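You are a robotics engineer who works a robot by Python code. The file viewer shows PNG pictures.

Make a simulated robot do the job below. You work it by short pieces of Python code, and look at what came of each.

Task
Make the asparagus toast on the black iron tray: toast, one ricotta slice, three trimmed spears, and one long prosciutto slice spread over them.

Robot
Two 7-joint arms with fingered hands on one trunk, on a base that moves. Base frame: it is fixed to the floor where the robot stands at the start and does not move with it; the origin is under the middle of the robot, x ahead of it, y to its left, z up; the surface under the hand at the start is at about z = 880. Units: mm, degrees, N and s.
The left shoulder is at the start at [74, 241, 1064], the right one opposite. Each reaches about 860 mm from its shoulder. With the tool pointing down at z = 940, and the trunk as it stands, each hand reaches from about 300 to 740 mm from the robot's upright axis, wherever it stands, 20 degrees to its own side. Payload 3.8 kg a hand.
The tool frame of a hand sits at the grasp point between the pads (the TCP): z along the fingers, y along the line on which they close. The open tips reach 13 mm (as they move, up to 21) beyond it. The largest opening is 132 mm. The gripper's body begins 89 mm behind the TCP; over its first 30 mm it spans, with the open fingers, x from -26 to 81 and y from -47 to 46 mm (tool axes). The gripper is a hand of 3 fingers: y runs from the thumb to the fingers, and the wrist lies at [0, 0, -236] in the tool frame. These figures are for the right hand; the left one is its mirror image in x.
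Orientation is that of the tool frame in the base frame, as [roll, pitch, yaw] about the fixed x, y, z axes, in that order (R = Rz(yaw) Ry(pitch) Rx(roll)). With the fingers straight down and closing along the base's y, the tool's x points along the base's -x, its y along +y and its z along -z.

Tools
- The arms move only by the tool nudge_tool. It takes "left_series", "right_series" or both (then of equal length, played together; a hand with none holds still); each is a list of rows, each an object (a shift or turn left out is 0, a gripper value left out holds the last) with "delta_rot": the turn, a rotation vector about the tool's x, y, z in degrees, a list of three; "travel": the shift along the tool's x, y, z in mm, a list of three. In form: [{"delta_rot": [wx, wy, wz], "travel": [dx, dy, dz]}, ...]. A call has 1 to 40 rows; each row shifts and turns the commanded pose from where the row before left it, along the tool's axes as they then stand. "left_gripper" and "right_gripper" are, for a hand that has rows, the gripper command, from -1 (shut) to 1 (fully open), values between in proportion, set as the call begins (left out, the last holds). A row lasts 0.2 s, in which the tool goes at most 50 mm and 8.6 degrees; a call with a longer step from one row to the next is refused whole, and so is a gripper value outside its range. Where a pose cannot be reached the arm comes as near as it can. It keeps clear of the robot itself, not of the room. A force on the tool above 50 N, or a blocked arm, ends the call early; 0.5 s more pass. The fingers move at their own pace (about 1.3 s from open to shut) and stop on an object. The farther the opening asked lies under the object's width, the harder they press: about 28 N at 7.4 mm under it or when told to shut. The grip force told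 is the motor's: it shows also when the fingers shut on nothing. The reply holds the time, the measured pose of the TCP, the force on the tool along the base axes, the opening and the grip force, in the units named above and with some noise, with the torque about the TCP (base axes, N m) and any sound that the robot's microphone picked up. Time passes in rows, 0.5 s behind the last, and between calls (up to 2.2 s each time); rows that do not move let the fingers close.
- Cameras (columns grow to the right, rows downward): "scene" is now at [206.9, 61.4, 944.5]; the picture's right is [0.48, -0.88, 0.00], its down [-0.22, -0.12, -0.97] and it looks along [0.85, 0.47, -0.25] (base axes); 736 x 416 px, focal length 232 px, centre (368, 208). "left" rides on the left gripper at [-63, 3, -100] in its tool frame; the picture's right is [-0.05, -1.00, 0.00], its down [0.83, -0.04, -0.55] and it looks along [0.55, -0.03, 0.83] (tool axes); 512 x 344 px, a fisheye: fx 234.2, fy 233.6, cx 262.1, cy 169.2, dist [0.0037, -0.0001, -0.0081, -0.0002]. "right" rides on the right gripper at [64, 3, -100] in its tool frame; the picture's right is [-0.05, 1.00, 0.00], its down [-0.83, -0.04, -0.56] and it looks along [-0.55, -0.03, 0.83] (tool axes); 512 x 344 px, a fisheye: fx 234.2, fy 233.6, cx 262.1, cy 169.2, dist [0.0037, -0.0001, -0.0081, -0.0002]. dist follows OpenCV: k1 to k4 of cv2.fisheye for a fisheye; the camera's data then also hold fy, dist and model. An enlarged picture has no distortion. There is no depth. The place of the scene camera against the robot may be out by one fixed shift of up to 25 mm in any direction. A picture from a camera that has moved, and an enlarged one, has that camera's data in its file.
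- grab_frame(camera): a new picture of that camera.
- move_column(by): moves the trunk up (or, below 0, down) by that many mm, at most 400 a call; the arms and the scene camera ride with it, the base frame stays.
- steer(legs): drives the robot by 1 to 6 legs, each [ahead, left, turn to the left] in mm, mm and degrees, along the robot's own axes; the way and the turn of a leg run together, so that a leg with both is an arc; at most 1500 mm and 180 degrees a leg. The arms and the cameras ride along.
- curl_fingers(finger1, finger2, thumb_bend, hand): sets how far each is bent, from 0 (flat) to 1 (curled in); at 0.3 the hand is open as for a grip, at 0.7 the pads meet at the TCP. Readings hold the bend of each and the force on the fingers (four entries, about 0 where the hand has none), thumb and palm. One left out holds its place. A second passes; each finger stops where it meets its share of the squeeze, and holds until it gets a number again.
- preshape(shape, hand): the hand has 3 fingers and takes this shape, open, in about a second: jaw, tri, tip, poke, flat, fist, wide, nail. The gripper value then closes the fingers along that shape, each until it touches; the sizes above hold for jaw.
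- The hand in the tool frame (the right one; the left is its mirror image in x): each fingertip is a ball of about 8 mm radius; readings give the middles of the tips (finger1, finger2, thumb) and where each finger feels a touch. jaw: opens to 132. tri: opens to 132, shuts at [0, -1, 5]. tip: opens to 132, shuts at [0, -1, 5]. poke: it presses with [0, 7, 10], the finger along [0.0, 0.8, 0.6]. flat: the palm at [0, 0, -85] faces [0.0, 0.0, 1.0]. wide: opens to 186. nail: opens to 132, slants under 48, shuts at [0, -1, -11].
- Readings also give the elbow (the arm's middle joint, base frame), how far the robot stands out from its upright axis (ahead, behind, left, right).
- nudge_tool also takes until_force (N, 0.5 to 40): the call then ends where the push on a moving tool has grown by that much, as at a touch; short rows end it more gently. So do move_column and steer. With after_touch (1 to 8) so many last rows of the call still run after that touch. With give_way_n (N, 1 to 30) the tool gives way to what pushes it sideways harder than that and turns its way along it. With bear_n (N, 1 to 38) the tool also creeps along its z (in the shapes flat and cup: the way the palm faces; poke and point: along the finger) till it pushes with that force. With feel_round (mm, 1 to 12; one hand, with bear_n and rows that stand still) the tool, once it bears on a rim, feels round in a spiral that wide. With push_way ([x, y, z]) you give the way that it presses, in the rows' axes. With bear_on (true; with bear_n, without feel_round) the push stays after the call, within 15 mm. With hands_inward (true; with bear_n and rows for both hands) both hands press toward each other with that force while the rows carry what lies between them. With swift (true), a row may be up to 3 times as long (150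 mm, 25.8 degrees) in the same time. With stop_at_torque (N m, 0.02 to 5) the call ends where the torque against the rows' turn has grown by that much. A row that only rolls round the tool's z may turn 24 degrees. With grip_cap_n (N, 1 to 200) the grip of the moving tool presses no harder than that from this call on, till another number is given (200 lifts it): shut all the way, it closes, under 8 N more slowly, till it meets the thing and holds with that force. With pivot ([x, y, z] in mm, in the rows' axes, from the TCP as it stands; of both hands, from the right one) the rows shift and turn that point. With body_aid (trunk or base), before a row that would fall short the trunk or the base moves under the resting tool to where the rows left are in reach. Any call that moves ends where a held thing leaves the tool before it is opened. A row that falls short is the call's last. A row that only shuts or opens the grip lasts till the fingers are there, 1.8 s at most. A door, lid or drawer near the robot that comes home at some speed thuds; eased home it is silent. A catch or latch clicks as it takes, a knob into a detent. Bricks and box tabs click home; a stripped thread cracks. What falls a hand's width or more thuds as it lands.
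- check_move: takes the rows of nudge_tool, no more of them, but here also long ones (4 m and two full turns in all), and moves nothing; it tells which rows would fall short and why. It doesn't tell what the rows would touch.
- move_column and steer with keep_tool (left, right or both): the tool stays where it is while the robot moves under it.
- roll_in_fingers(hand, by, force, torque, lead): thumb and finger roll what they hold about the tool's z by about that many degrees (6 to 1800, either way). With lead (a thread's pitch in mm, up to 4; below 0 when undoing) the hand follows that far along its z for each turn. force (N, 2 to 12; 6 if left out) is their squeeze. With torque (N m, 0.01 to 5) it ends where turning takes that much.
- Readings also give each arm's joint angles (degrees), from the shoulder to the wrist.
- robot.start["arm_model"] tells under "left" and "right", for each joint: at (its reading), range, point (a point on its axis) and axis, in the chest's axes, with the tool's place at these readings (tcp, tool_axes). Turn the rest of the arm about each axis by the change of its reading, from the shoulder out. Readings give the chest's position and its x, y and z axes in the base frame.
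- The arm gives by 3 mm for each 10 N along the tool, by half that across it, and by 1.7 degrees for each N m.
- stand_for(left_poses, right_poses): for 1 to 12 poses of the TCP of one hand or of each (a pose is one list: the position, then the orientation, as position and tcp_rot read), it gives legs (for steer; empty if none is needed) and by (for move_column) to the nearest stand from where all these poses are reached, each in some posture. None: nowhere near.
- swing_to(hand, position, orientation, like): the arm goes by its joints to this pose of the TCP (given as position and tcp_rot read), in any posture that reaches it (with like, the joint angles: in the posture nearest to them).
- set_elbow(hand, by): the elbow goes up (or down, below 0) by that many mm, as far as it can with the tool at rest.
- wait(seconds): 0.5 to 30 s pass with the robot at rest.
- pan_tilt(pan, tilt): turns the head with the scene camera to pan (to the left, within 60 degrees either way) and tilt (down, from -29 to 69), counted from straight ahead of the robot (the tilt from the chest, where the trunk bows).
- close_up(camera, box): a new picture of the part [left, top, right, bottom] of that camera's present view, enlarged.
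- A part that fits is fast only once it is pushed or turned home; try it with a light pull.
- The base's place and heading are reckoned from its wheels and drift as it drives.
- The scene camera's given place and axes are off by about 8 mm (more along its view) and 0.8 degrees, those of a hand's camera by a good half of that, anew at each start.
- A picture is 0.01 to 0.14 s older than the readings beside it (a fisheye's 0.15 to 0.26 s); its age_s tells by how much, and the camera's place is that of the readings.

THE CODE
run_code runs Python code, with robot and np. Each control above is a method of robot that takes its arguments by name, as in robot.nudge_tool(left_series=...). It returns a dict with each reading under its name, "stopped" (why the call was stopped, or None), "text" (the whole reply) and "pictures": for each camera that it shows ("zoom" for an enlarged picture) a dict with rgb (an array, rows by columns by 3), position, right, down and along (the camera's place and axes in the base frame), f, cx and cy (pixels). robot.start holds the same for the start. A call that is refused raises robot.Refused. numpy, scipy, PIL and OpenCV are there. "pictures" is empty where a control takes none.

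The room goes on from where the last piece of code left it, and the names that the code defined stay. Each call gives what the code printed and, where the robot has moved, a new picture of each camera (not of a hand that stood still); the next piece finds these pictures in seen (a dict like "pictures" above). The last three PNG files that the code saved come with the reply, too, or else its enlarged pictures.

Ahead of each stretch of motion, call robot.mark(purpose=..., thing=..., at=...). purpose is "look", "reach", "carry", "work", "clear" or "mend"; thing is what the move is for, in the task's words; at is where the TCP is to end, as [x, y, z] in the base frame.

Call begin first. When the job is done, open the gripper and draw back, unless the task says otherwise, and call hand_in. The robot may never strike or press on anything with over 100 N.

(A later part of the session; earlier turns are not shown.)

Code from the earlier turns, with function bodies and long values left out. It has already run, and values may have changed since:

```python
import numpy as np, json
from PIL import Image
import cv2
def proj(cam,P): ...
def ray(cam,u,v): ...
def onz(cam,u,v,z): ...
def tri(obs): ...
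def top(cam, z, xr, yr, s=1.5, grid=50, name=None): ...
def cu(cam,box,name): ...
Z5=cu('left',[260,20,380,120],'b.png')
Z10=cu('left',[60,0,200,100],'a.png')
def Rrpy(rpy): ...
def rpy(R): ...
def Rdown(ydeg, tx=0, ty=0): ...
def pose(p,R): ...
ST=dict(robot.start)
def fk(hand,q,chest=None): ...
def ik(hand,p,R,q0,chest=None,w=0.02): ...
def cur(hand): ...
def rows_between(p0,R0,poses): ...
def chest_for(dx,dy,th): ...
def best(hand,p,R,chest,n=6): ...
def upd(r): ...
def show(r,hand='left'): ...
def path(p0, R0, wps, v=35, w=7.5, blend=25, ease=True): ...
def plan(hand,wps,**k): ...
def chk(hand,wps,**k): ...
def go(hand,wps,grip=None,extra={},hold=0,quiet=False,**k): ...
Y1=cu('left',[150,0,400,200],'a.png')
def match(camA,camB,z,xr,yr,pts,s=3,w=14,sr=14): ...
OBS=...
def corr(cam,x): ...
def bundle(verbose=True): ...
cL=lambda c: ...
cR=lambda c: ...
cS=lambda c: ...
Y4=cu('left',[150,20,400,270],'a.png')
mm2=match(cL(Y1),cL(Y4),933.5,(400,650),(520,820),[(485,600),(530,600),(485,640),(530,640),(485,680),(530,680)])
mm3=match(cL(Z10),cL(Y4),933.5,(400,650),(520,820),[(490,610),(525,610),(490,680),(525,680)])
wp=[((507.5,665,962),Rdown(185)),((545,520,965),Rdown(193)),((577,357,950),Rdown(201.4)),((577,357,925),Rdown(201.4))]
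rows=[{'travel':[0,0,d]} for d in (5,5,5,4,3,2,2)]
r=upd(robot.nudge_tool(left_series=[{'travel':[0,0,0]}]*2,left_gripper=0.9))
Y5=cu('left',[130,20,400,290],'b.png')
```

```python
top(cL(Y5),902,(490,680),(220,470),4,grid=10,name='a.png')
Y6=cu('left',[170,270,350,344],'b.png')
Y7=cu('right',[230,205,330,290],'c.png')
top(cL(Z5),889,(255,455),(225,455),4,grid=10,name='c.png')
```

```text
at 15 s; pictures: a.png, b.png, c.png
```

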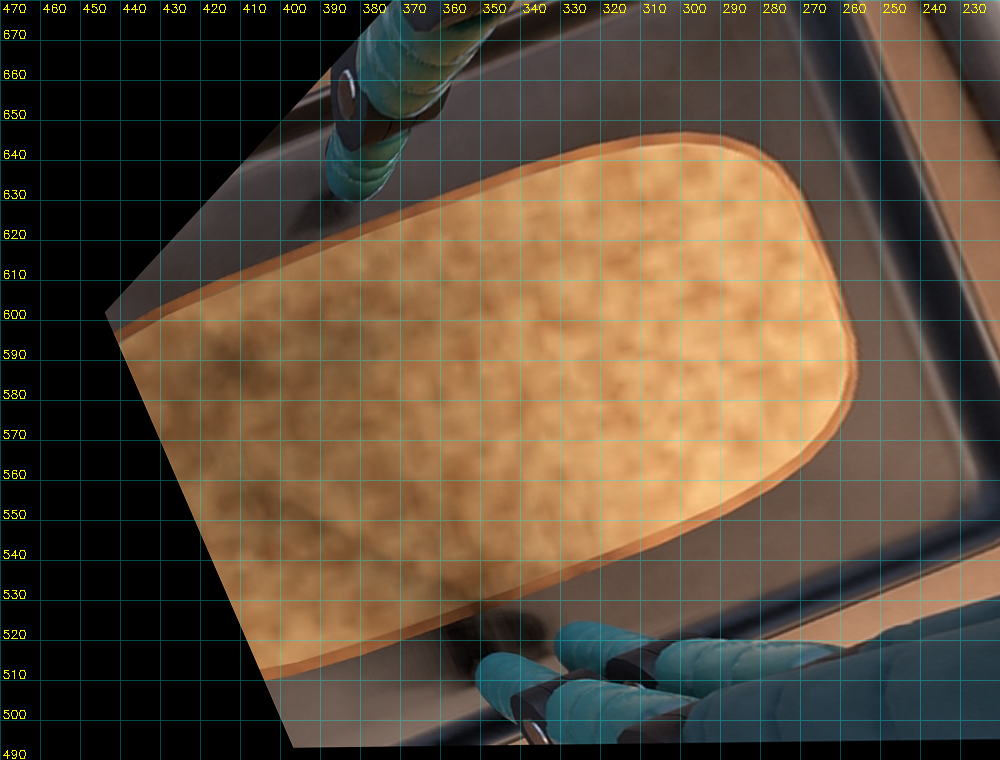

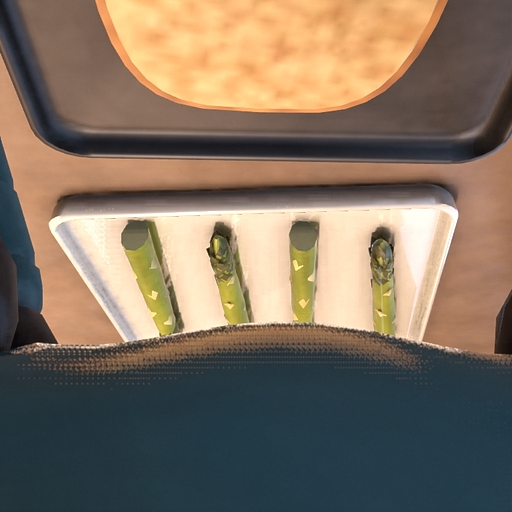

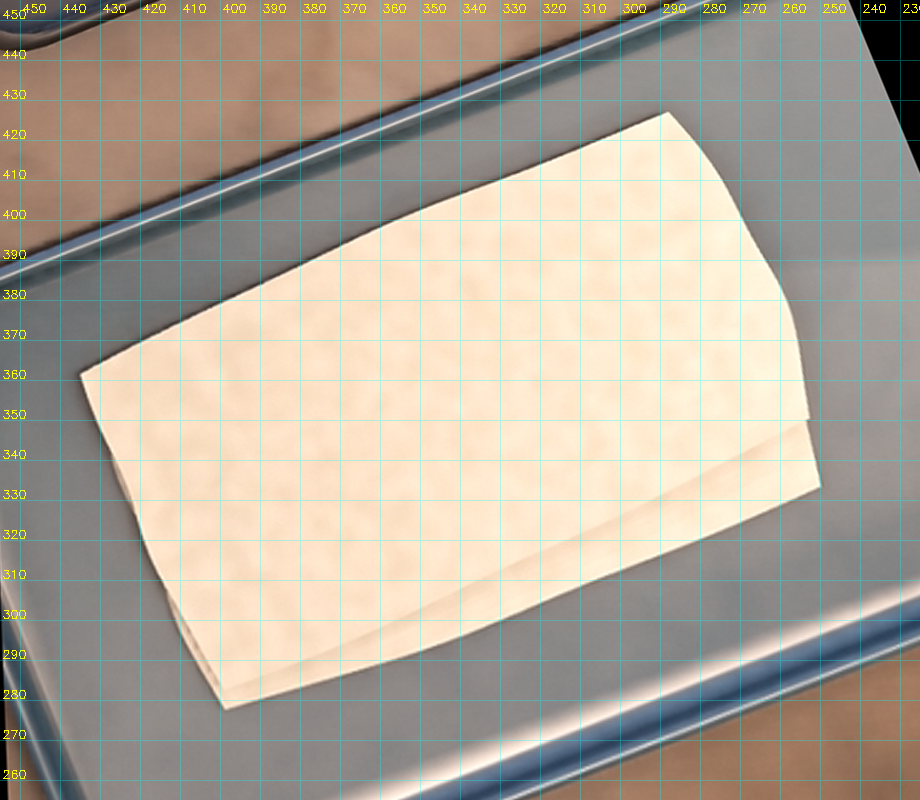

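```python
hr=114.4
eR=np.array([np.cos(np.radians(hr)),np.sin(np.radians(hr)),0])
ric=np.array([376.2,296,0])
p0,R0=cur('left')
r=chk('left',[(p0+[0,0,35],R0),(ric+[30,8,945],Rdown(hr+10)),(ric+[0,0,914],Rdown(hr))],v=30)
if 'every row' in r['text']:
    robot.mark(purpose='clear',thing='toast',at=[577,357,936])
    go('left',[(p0+[0,0,32],R0)],v=20,quiet=True)
    robot.mark(purpose='reach',thing='ricotta slice',at=[376,296,902])
    go('left',[(ric+[30,8,945],Rdown(hr+10)),(ric+[0,0,914],Rdown(hr))],v=30,grip=40/66-1,extra=dict(grip_cap_n=8))
    Ys=cu('scene',[190,150,350,250],'a.png')
    Yl=cu('left',[150,30,390,270],'b.png')
```

```text
15 every row is in reach
left fingertips at the last pose, as now bent (base frame): [[357.0, 365.0, 906.0], [335.0, 355.0, 906.0], [406.0, 230.0, 907.0]]
t 18.5 stopped None
   position [373.3, 296.1, 912.0]
   tcp_rot [179.9, 0.0, -155.4]
   ft_force [0.1, 0.2, 0.3]
   moment [0.03, -0.06, -0.04]
   gripper_width 40.7
   finger_force 0.0
   finger forces [0.1, 0.0, 0.1, 0.0, 0.0, 0.1]
   fingertips [[-11.9, 27.7, 4.8], [11.8, 27.1, 4.9], [0.3, -30.1, 4.3]]
   joint angles [104.8, 101.3, -67.8, 133.1, -74.5, 86.2, -8.0]
   ["left joints allow a turn about the tool's z of: [160.0, -180.0]"]
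at 19 s; pictures: scene, left, a.png, b.png
```

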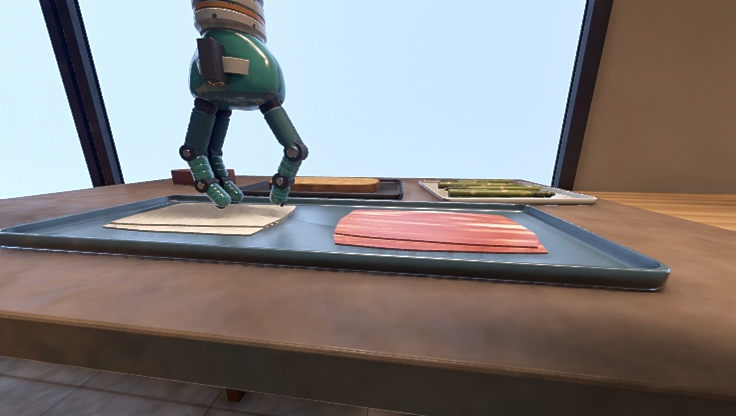

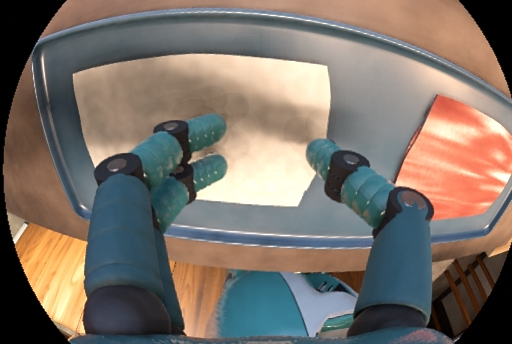

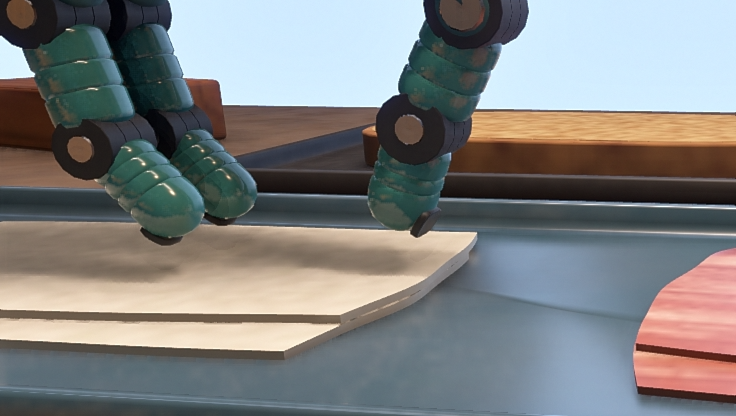

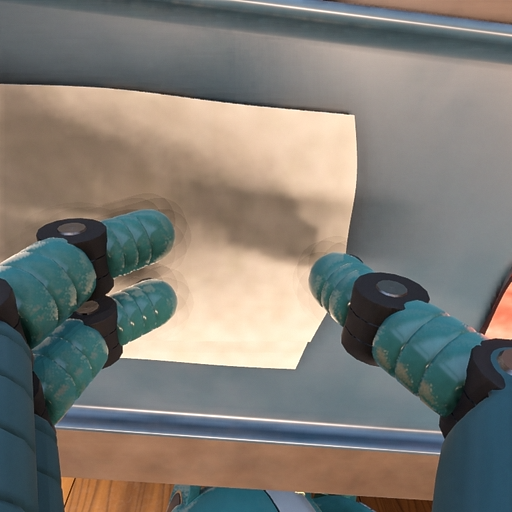

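```python
def tips(hand='left'):
    p,R=cur(hand); return [p+R@np.array(t) for t in ST[hand+'_fingertips']]
def topmark(cam,z,xr,yr,s,pts,name,grid=10):
    im=top(cam,z,xr,yr,s,grid=grid)
    for P in pts:
        cv2.circle(im,(int((yr[1]-P[1])*s),int((xr[1]-P[0])*s)),int(8*s),(255,0,0),1); cv2.circle(im,(int((yr[1]-P[1])*s),int((xr[1]-P[0])*s)),2,(255,0,0),-1)
    Image.fromarray(im).save(name)
topmark(cL(Yl),889,(300,450),(220,400),5,tips(),'a.png')
print([t.round(1) for t in tips()])
print([proj(cS(Ys),t).round() for t in tips()])
print(tri([(cL(Yl),354,115),(cS(Ys),477,232),(cL(Z5),387,125)]))
print(tri([(cL(Yl),296,369),(cS(Ys),283,351),(cL(Z5),402,351)]))
Ys2=cu('scene',[195,170,305,232],'b.png')
```

```text
[array([372.6, 326.2, 907.2]), array([351.3, 315.8, 907.1]), array([385.6, 268.6, 907.6])]
[array([228., 193.]), array([173., 211.]), array([407., 204.])]
(array([427.50494469, 288.2663858 , 888.84860417]), [0.9321164181927942, 0.16372243598959013, 0.8889118756913295])
(array([333.52603555, 249.14002811, 886.40664102]), [0.9125396117296005, 0.3178419265883227, 0.7949484369196274])
at 19 s; pictures: a.png, b.png
```

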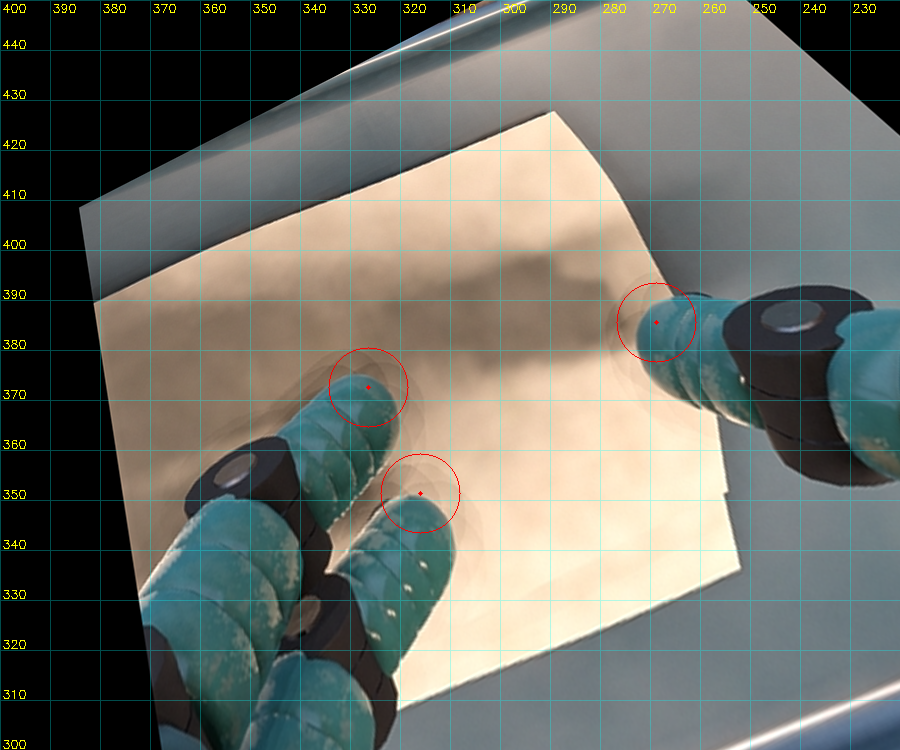

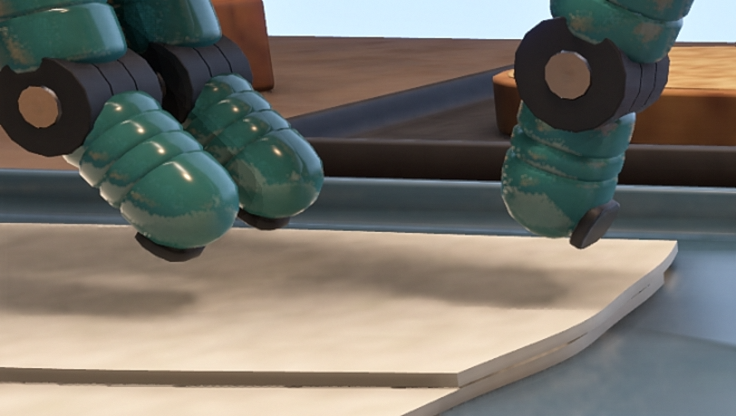

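```python
p0,R0=cur('left')
rows=rows_between(p0,R0,[(p0+[2,1.2,-3.5],R0),(p0+[3,2,-6.5],R0)])+[{'travel':[0,0,0]}]*4
r=upd(robot.nudge_tool(left_series=rows,bear_n=2.0)); show(r)
Ys=cu('scene',[195,170,315,238],'a.png')
```

```text
t 19.9 stopped None
   position [378.9, 299.0, 901.8]
   tcp_rot [179.9, -0.1, -155.2]
   ft_force [0.7, 0.4, 1.3]
   moment [-0.02, -0.03, -0.02]
   gripper_width 40.7
   finger_force 0.0
   finger forces [0.1, 0.0, 0.1, 0.0, 0.0, 0.1]
   fingertips [[-11.9, 27.7, 4.8], [11.8, 27.1, 4.9], [0.3, -30.1, 4.3]]
   joint angles [103.5, 101.0, -68.5, 132.7, -76.0, 84.9, -8.4]
   ["left joints allow a turn about the tool's z of: [160.0, -180.0]"]
at 20 s; pictures: scene, left, a.png
```

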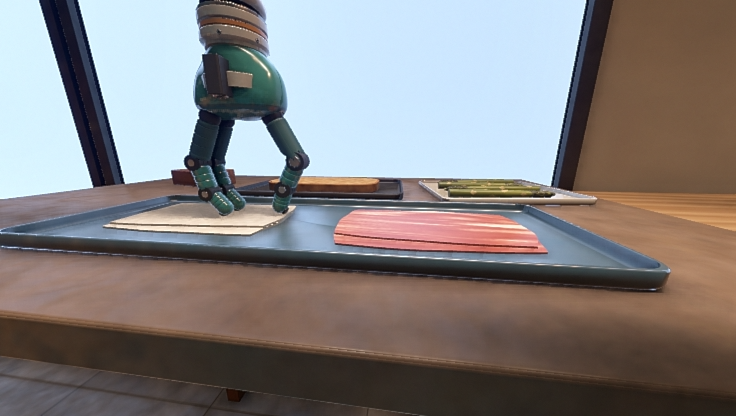

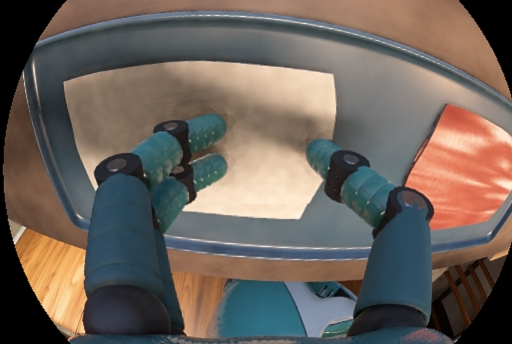

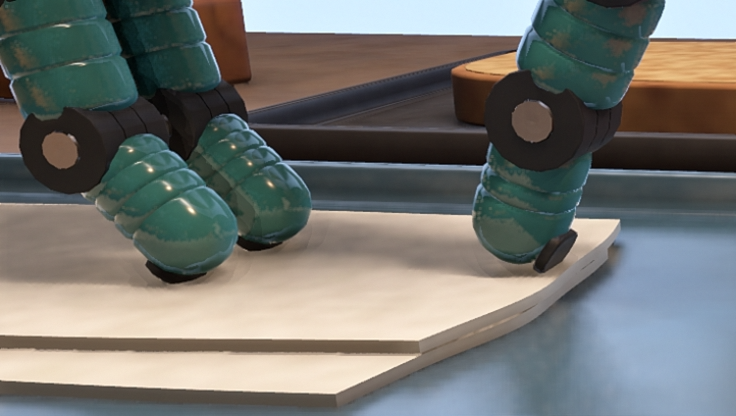

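```python
r=upd(robot.nudge_tool(left_series=[{'travel':[0,0,0]}]*5,left_gripper=-1,bear_n=2.0,grip_cap_n=8)); show(r)
Ys=cu('scene',[175,160,325,245],'a.png')
Yl=cu('left',[170,50,370,250],'b.png')
```

```text
t 22.4 stopped None
   position [378.7, 299.3, 901.6]
   tcp_rot [179.9, -0.1, -155.2]
   ft_force [0.5, 0.5, 0.3]
   moment [-0.03, 0.01, 0.03]
   gripper_width 0.0
   finger_force 7.8
   finger forces [0.1, 0.0, 0.0, 0.1, 0.0, 0.0]
   fingertips [[-11.7, 1.3, 4.9], [12.4, 1.0, 5.4], [-0.4, -3.2, 4.6]]
   joint angles [103.4, 101.1, -68.5, 132.8, -76.0, 84.9, -8.4]
   ["left joints allow a turn about the tool's z of: [160.0, -180.0]"]
at 22 s; pictures: scene, left, a.png, b.png
```

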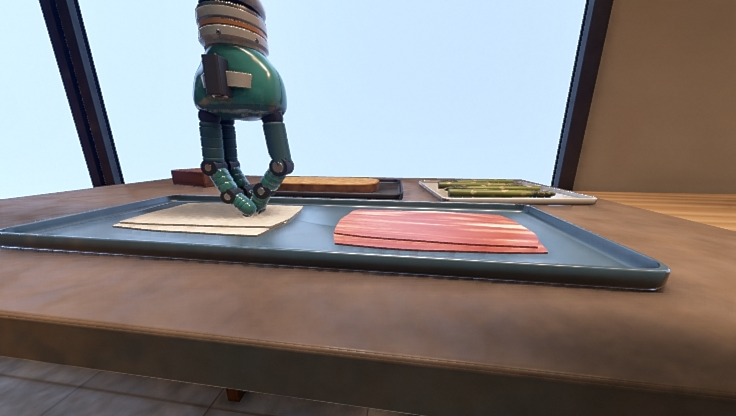

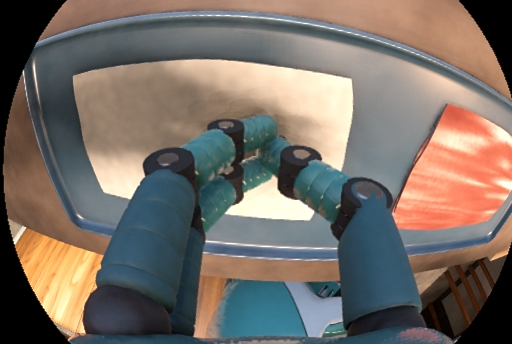

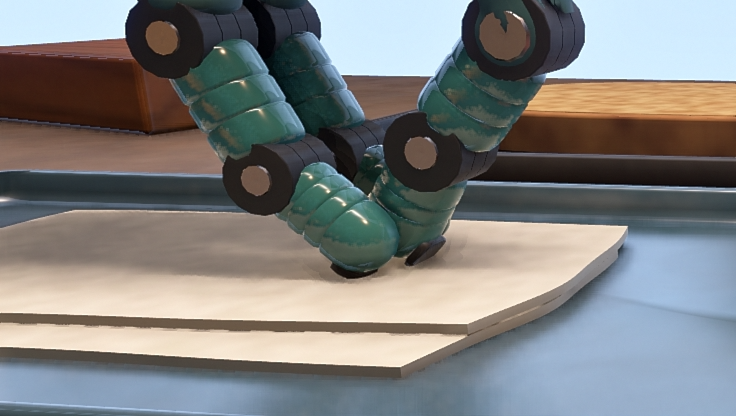

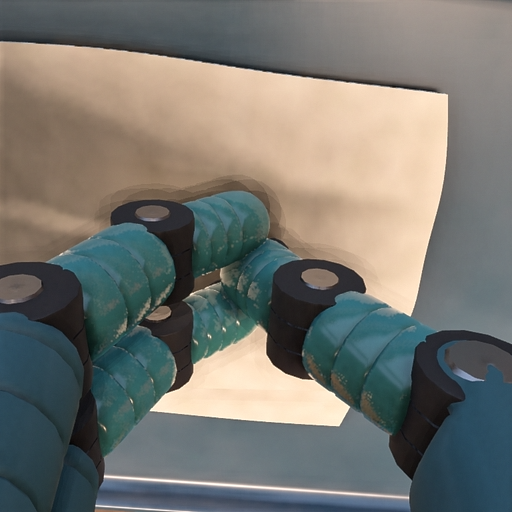

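```python
Yl2=cu('left',[60,30,380,260],'b.png')
topmark(cL(Yl2),889,(260,460),(220,460),4,tips(),'a.png')
Ysa=cu('scene',[100,185,222,254],'b.png')
Ysb=cu('scene',[200,185,322,254],'c.png')
print([t.round(1) for t in tips()], ST['left_bend'])
```

```text
[array([388.8, 305.4, 896.7]), array([367. , 295. , 896.2]), array([380.4, 296.6, 897. ])] [0.73, 0.72, 0.7]
at 22 s; pictures: a.png, b.png, c.png
```

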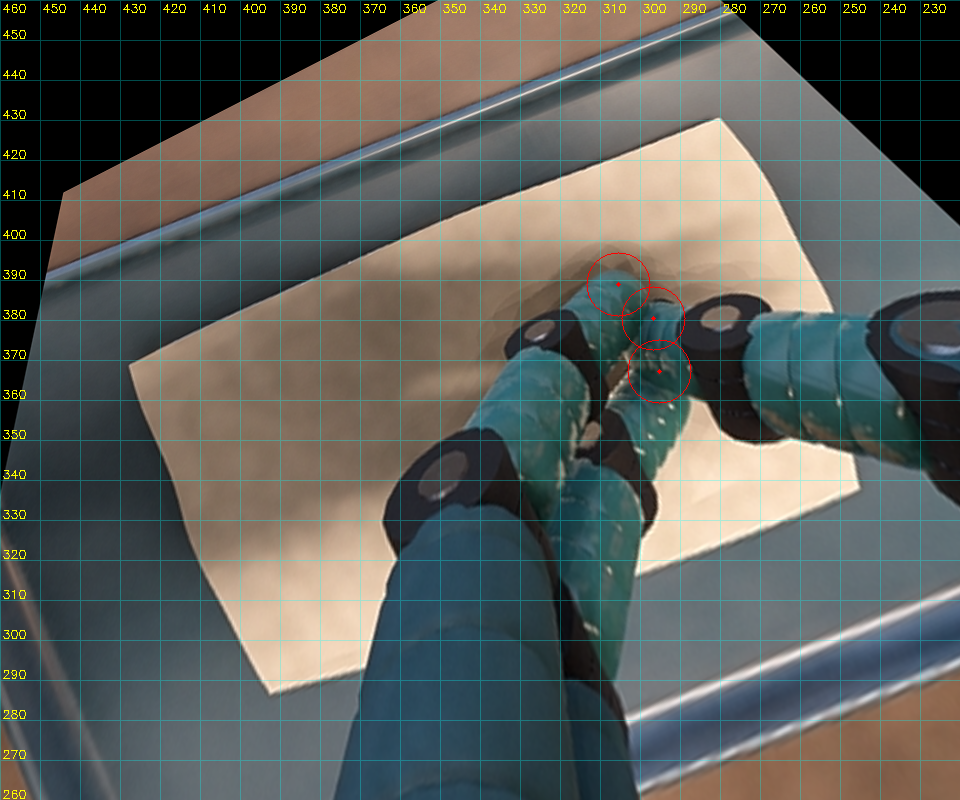

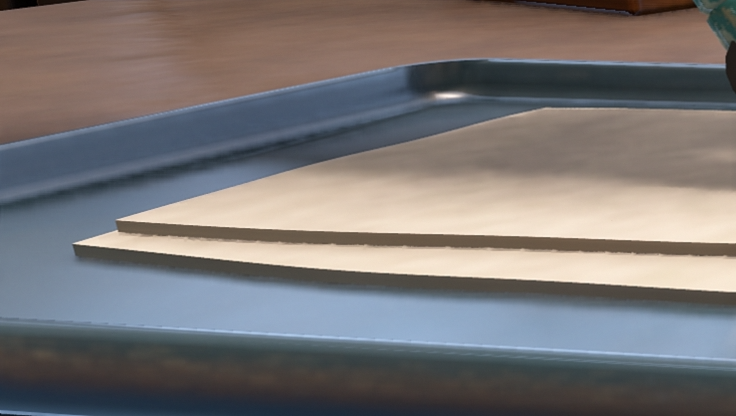

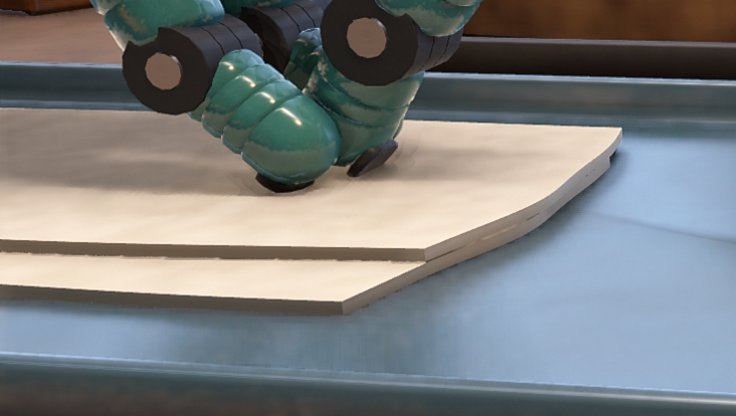

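```python
robot.mark(purpose='mend',thing='ricotta slice',at=[375,299,901])
p0,R0=cur('left')
r=upd(robot.nudge_tool(left_series=rows_between(p0,R0,[(p0+[0,0,5],R0)])))
Rt=Rdown(114.6,tx=-0.6)
p0,R0=cur('left')
tgt=np.array([375.0,299.0,905.0])
rows=rows_between(p0,R0,[((p0+tgt)/2+[0,0,1],Rt),(tgt,Rt)])+[{'travel':[0,0,0]}]*2
r=upd(robot.nudge_tool(left_series=rows,left_gripper=60/66-1)); show(r)
r=upd(robot.nudge_tool(left_series=[{'travel':[0,0,0]}]*6,bear_n=5.0)); show(r)
Ys=cu('scene',[185,170,315,243],'a.png')
print([t.round(1) for t in tips()])
```

```text
t 24.1 stopped None
   position [374.8, 301.2, 905.5]
   tcp_rot [179.5, 0.4, -155.7]
   ft_force [0.8, -0.5, -0.7]
   moment [0.01, -0.04, -0.01]
   gripper_width 59.9
   finger_force 0.1
   finger forces [0.1, 0.0, 0.0, 0.0, 0.0, 0.0]
   fingertips [[-12.8, 38.3, 5.2], [11.7, 37.7, 5.5], [0.2, -38.7, 4.2]]
   joint angles [103.7, 101.1, -68.0, 133.2, -76.1, 85.8, -8.4]
   ["left joints allow a turn about the tool's z of: [160.0, -180.0]"]
t 25.8 stopped None
   position [376.4, 299.6, 902.4]
   tcp_rot [179.5, 0.5, -155.7]
   ft_force [0.3, 0.9, 6.5]
   moment [0.03, 0.01, 0.0]
   gripper_width 59.9
   finger_force 0.1
   finger forces [0.0, 0.0, 0.1, 0.1, 0.0, 0.0]
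   fingertips [[-12.8, 38.3, 5.2], [11.7, 37.7, 5.5], [0.2, -38.7, 4.2]]
   joint angles [103.1, 101.0, -68.2, 133.4, -76.8, 85.3, -8.2]
   ["left joints allow a turn about the tool's z of: [160.0, -180.0]"]
[array([372.3, 339.8, 897.6]), array([350.2, 329.2, 897.1]), array([392.2, 264.3, 897.9])]
at 26 s; pictures: scene, left, a.png
```

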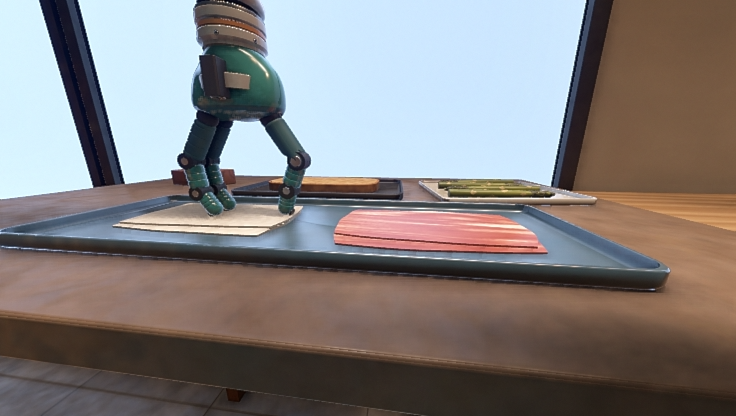

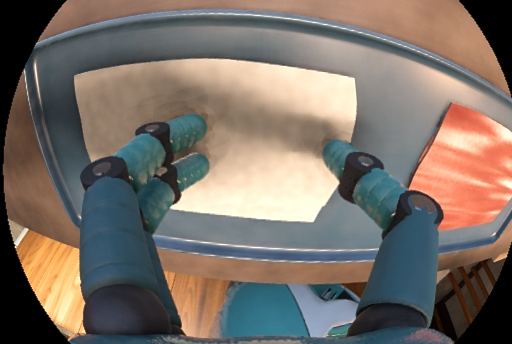

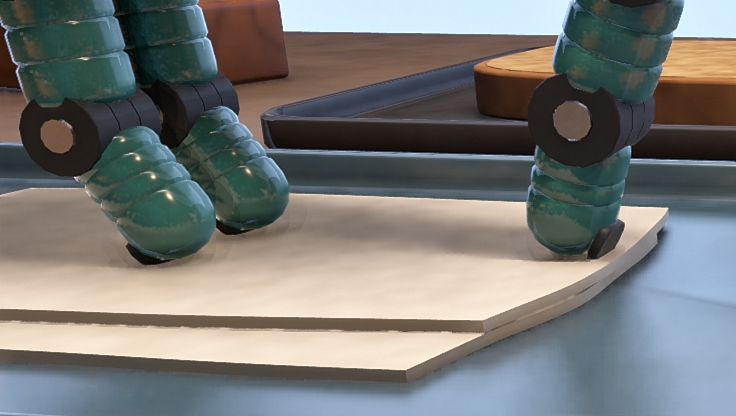

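```python
r=upd(robot.nudge_tool(left_series=[{'travel':[0,0,0]}]*3,left_gripper=36/66-1,bear_n=5.0,grip_cap_n=15)); show(r)
Ys=cu('scene',[185,170,315,243],'a.png')
Yl=cu('left',[170,50,370,250],'b.png')
```

```text
t 26.9 stopped None
   position [374.1, 300.4, 898.6]
   tcp_rot [179.5, 0.4, -155.7]
   ft_force [0.4, 0.1, -0.3]
   moment [-0.01, 0.02, -0.02]
   gripper_width 26.4
   finger_force 5.6
   finger forces [0.0, 0.0, 0.1, 0.1, 0.0, 0.1]
   fingertips [[-11.6, 16.3, 2.8], [12.2, 17.6, 2.9], [0.2, -13.2, 0.2]]
   joint angles [103.0, 101.2, -68.3, 133.5, -76.8, 85.1, -8.3]
   ["left joints allow a turn about the tool's z of: [160.0, -180.0]"]
at 27 s; pictures: scene, left, a.png, b.png
```

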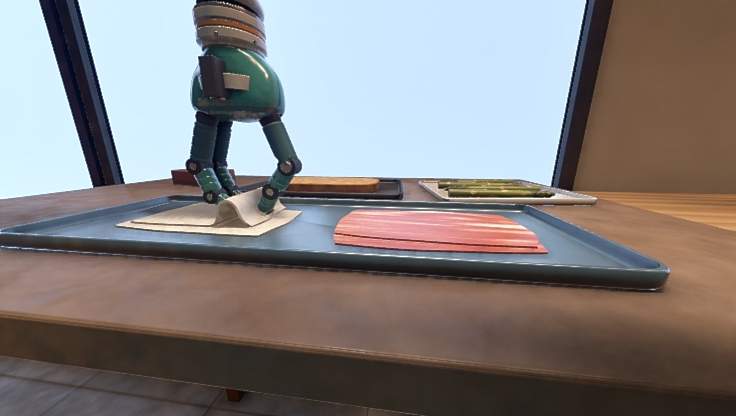

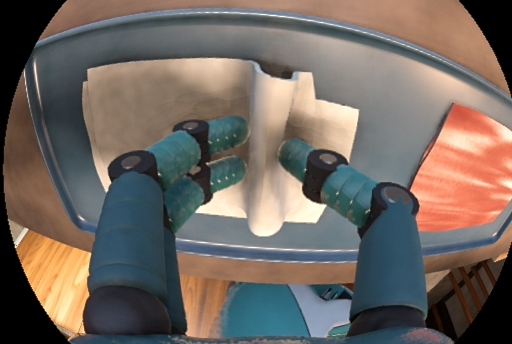

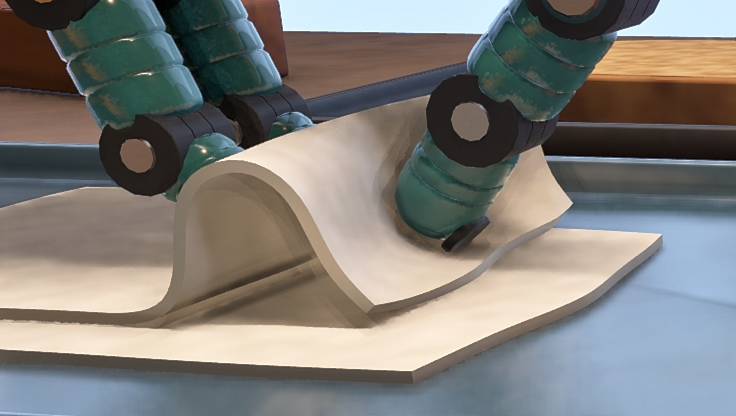

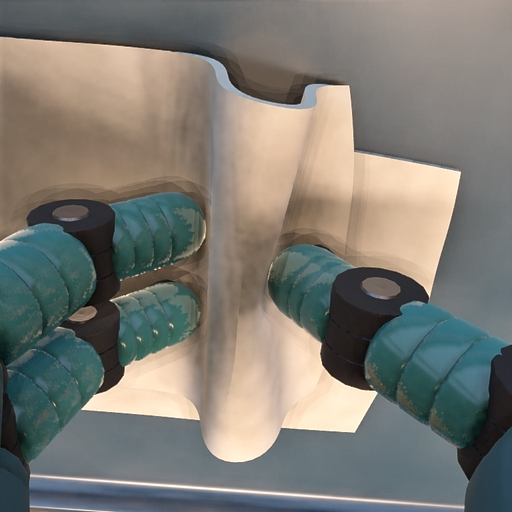

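```python
r=upd(robot.nudge_tool(left_series=[{'travel':[0,0,-0.7]}]*3+[{'travel':[0,0,0]}]*2,left_gripper=-1,grip_cap_n=6)); show(r)
Ys=cu('scene',[185,170,315,243],'a.png')
Yl=cu('left',[170,50,370,250],'b.png')
```

```text
t 28.8 stopped None
   position [375.9, 299.0, 902.3]
   tcp_rot [179.5, 0.4, -155.7]
   ft_force [-0.2, 0.3, 0.4]
   moment [-0.02, 0.02, 0.01]
   gripper_width 11.2
   finger_force 5.7
   finger forces [0.0, 0.0, 0.1, 0.0, 0.0, 0.0]
   fingertips [[-11.5, 10.5, 4.3], [12.1, 11.8, 4.3], [0.3, -10.5, 1.6]]
   joint angles [103.1, 101.0, -68.1, 133.4, -76.6, 85.3, -8.2]
   ["left joints allow a turn about the tool's z of: [160.0, -180.0]"]
at 29 s; pictures: scene, left, a.png, b.png
```

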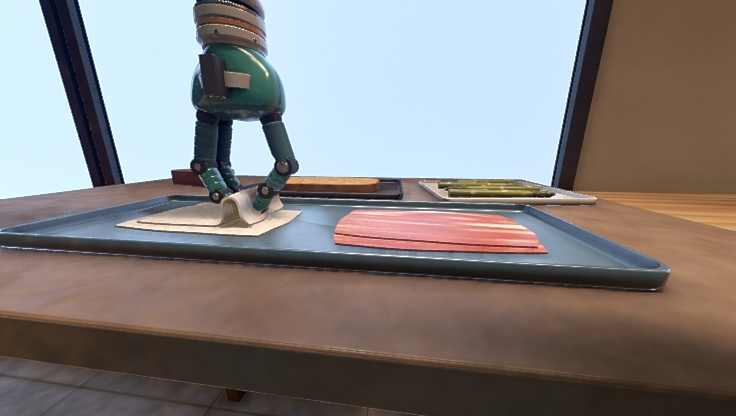

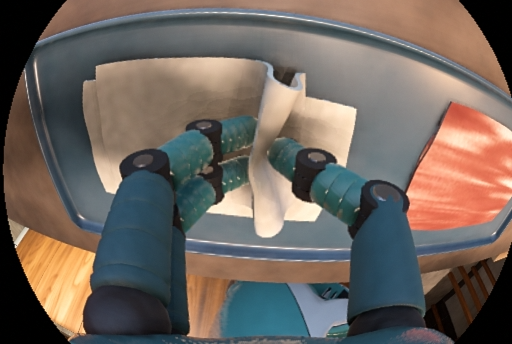

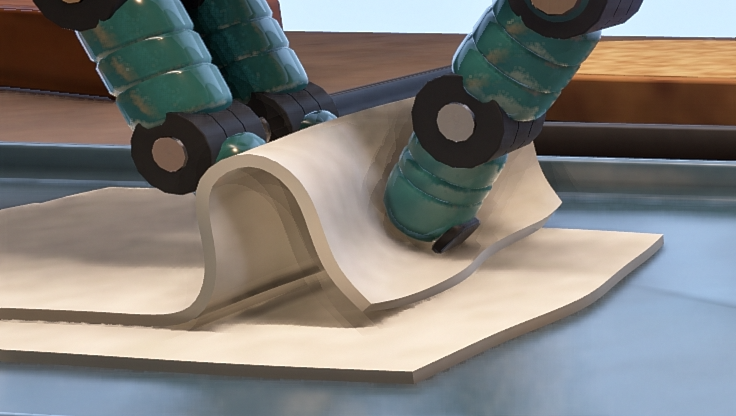

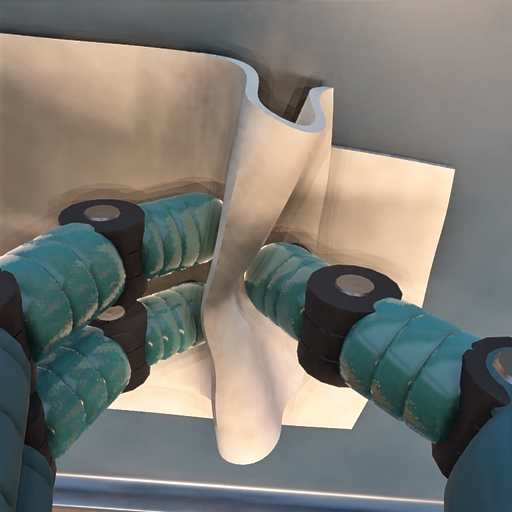

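```python
robot.mark(purpose='carry',thing='ricotta slice',at=[598,305,918])
p0,R0=cur('left')
Rr=Rdown(114.4)
r=go('left',[(p0+[0,0,20]+2*eR,Rr),(p0+[0,0,65]+18*eR,Rr)],v=12)
Ys=cu('scene',[90,100,350,247],'a.png')
```

```text
t 30.9 stopped None
   position [367.6, 316.2, 967.9]
   tcp_rot [179.7, -0.1, -155.5]
   ft_force [-0.6, 0.0, -0.4]
   moment [0.01, 0.0, -0.01]
   gripper_width 5.9
   finger_force 6.2
   finger forces [0.1, 0.0, 0.1, 0.0, 0.0, 0.1]
   fingertips [[-12.1, 9.1, 4.4], [11.7, 10.0, 3.8], [0.1, -7.8, 2.8]]
   joint angles [108.2, 105.3, -62.0, 129.7, -66.9, 93.9, -12.8]
   ["left joints allow a turn about the tool's z of: [160.0, -180.0]"]
at 31 s; pictures: scene, left, a.png
```

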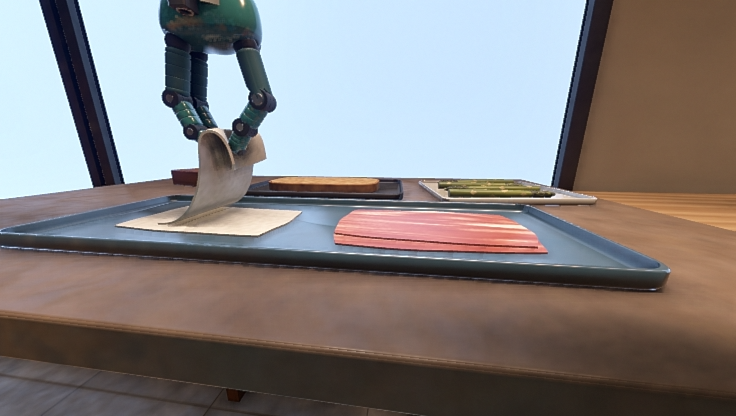

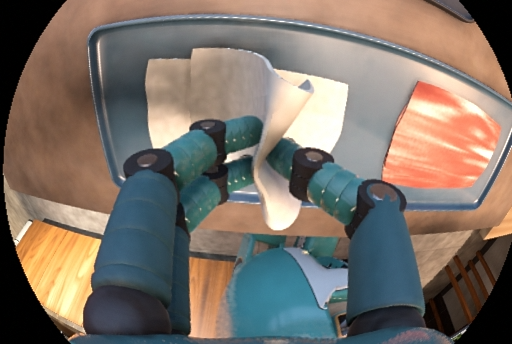

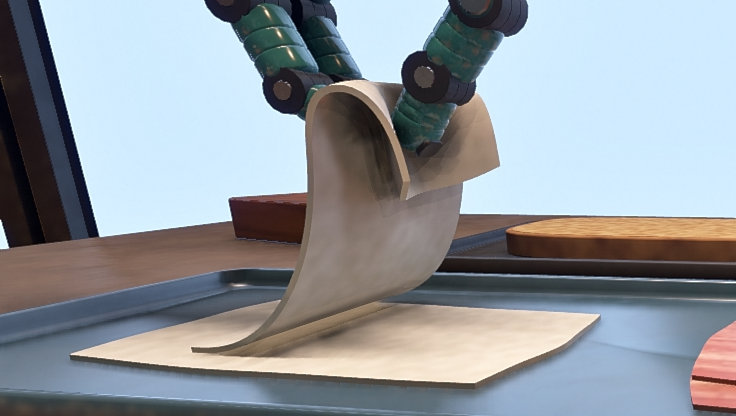

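```python
p0,R0=cur('left')
e1=onz(cS(Ys),191,348,889); print(e1,(e1-p0)@eR)
ht=110.0
eT=np.array([np.cos(np.radians(ht)),np.sin(np.radians(ht)),0]); nT=np.array([eT[1],-eT[0],0])
TC=np.array([576.5,362,0])
wp=[(p0+[0,0,55]+25*eR,Rr),(TC+78*eT+[0,0,1028],Rdown(ht))]
r=chk('left',wp,v=22)
if 'every row' in r['text']:
    r=go('left',wp,v=22,blend=20)
    Ys=cu('scene',[200,70,420,210],'a.png')
    Yl=cu('left',[140,20,400,280],'b.png')
    Yr=cu('right',[330,120,480,270],'c.png')
```

```text
[305.39265329 354.04052011 889.        ] 60.15887387208992
14 every row is in reach
left fingertips at the last pose, as now bent (base frame): [[559.0, 448.0, 1023.0], [536.0, 440.0, 1023.0], [553.0, 428.0, 1024.0]]
t 34.0 stopped None
   position [550.2, 435.8, 1027.9]
   tcp_rot [180.0, -0.4, -160.2]
   ft_force [0.5, 0.0, -0.9]
   moment [0.01, -0.04, 0.04]
   gripper_width 5.8
   finger_force 5.8
   finger forces [0.1, 0.0, 0.1, 0.1, 0.1, 0.1]
   fingertips [[-12.1, 9.1, 4.4], [11.7, 10.0, 3.8], [0.1, -7.8, 2.8]]
   joint angles [112.7, 83.7, -62.3, 71.4, -83.2, 110.2, -53.8]
   ["left joints allow a turn about the tool's z of: [110.0, -220.0]"]
at 35 s; pictures: scene, left, a.png, b.png, c.png
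```

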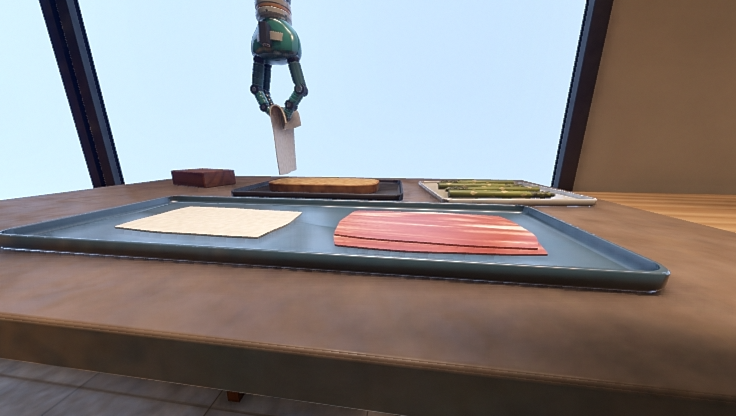

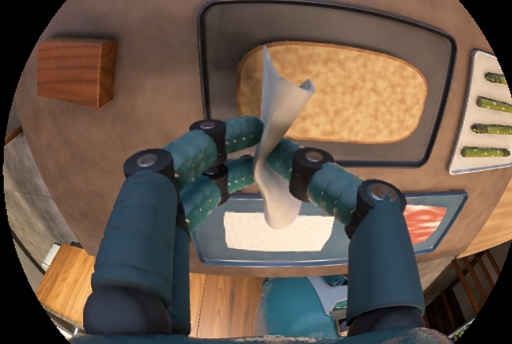

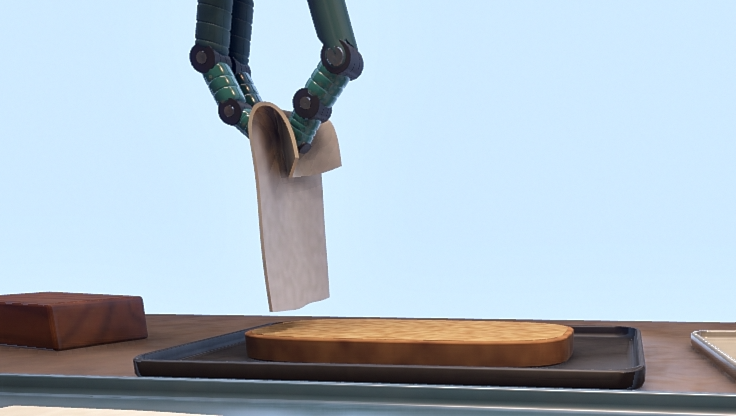

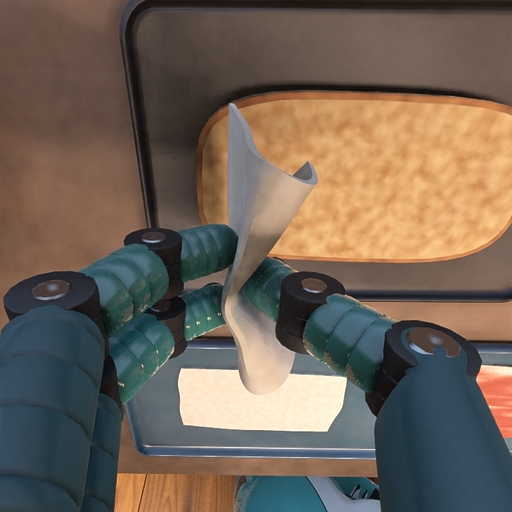

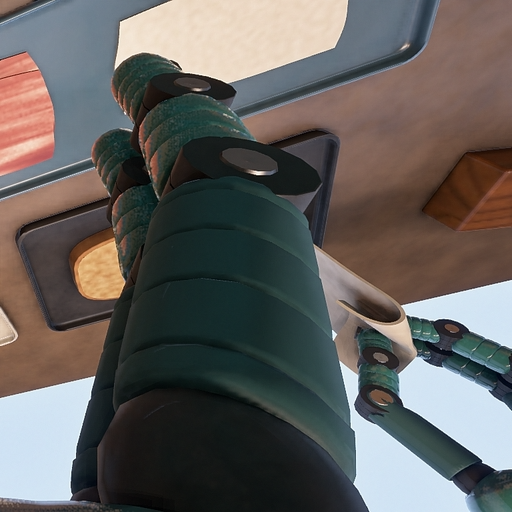

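```python
print(tri([(cL(Yl),231,103),(cS(Ys),329,297)]))
Yt=cu('left',[215,10,445,180],'b.png')
def TF(P): P=np.asarray(P)-TC; return np.array([P@eT,P@nT,P[2]]).round(1)
Pf=tri([(cL(Yl),231,103),(cS(Ys),329,297)])[0]; print('far corner s,n,z',TF(Pf))
c=cS(Ys); d=ray(c,270,311)
for n in (-40,-45,-50):
    t=(n-(c['position']-TC)@nT)/(d@nT); print(TF(c['position']+t*d))
def topT(cam,z,C,e,sr,nr,s=4,name=None,grid=10,pts=()):
    n=np.array([e[1],-e[0],0]); S_=sr[1]-np.arange(int((sr[1]-sr[0])*s))/s; N_=nr[1]-np.arange(int((nr[1]-nr[0])*s))/s
    NN,SS=np.meshgrid(N_,S_,indexing='ij'); P=np.array([C[0],C[1],z])+SS[...,None]*e+NN[...,None]*n
    uv=proj(cam,P).astype(np.float32); im=cv2.remap(cam['rgb'],uv[...,0],uv[...,1],cv2.INTER_CUBIC); ov=im.copy(); H,W=im.shape[:2]
    if grid:
        for a in range(int(np.ceil(nr[0]/grid))*grid,nr[1]+1,grid):
            r_=int((nr[1]-a)*s); cv2.line(ov,(0,r_),(W,r_),(0,255,255),1 if a else 2)
            for I in (im,ov): cv2.putText(I,str(a),(2,r_-2),0,0.38,(255,255,0),1)
        for a in range(int(np.ceil(sr[0]/grid))*grid,sr[1]+1,grid):
            c_=int((sr[1]-a)*s); cv2.line(ov,(c_,0),(c_,H),(0,255,255),1 if a else 2)
            for I in (im,ov): cv2.putText(I,str(a),(c_+2,12),0,0.38,(255,255,0),1)
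        im=cv2.addWeighted(im,0.72,ov,0.28,0)
    for P in pts:
        q=np.asarray(P)-np.array([C[0],C[1],0]); xy=(int((sr[1]-q@e)*s),int((nr[1]-q@n)*s)); cv2.circle(im,xy,int(8*s),(255,0,0),1); cv2.circle(im,xy,2,(255,0,0),-1)
    if name: Image.fromarray(im).save(name)
    return im
topT(cL(Yt),901,TC,eT,(-130,130),(-80,80),name='a.png')
Ysp=cu('left',[430,30,512,190],'c.png')
```

```text
(array([593.92170915, 457.939445  , 917.94253781]), [3.2092819246487445, 3.2092819246486437])
far corner s,n,z [ 84.2  49.2 917.9]
[ 77.5 -40.  916.6]
[ 74.5 -45.  917.1]
[ 71.6 -50.  917.7]
at 36 s; pictures: b.png, a.png, c.png
```

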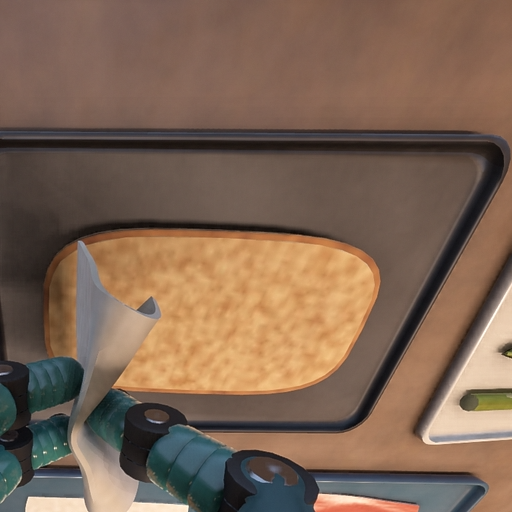

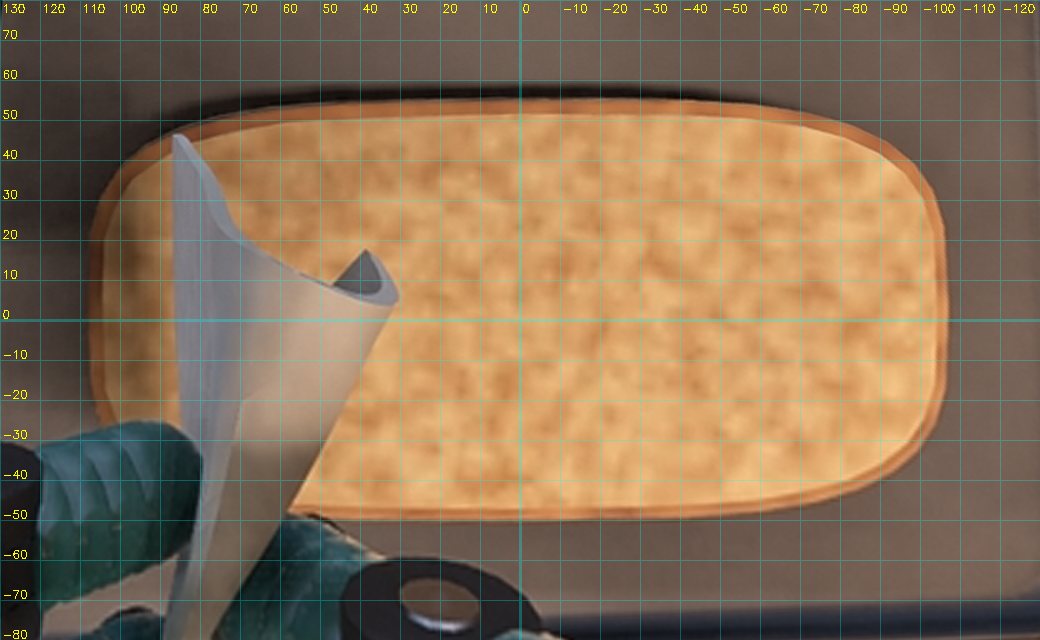

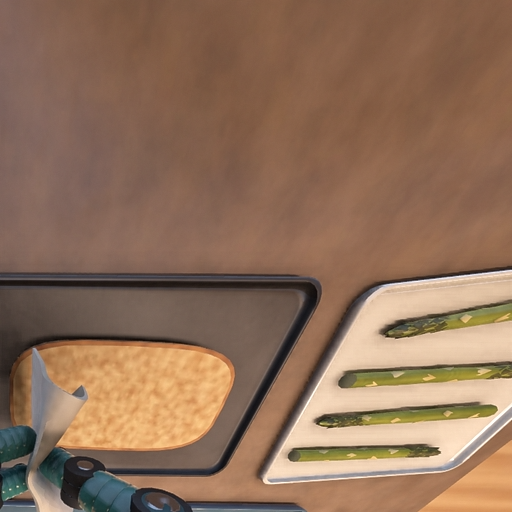

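```python
Rt=Rdown(110)
sz=[(83,1021),(85,1014),(78,1010),(66,1006),(52,998),(38,988),(24,977),(10,964),(-2,952),(-12,942),(-19,935),(-21,929),(-20,925)]
p0,R0=cur('left')
poses=[(TC+s*eT+0.5*nT+[0,0,z],Rt) for s,z in sz]
r=upd(robot.nudge_tool(left_series=rows_between(p0,R0,poses))); show(r)
Ys=cu('scene',[255,130,395,209],'a.png')
Yl=cu('left',[100,20,420,290],'b.png')
```

```text
t 38.9 stopped None
   position [583.9, 342.1, 924.7]
   tcp_rot [-179.7, 0.3, -159.6]
   ft_force [0.0, -0.2, 1.0]
   moment [0.0, 0.02, -0.02]
   gripper_width 5.8
   finger_force 6.2
   finger forces [0.1, 0.0, 0.1, 0.0, 0.1, 0.0]
   fingertips [[-12.1, 9.1, 4.4], [11.7, 10.0, 3.8], [0.0, -9.3, 3.6]]
   joint angles [107.2, 75.7, -67.6, 79.7, -83.5, 96.1, -40.0]
   ["left joints allow a turn about the tool's z of: [130.0, -210.0]"]
at 39 s; pictures: scene, left, a.png, b.png
```

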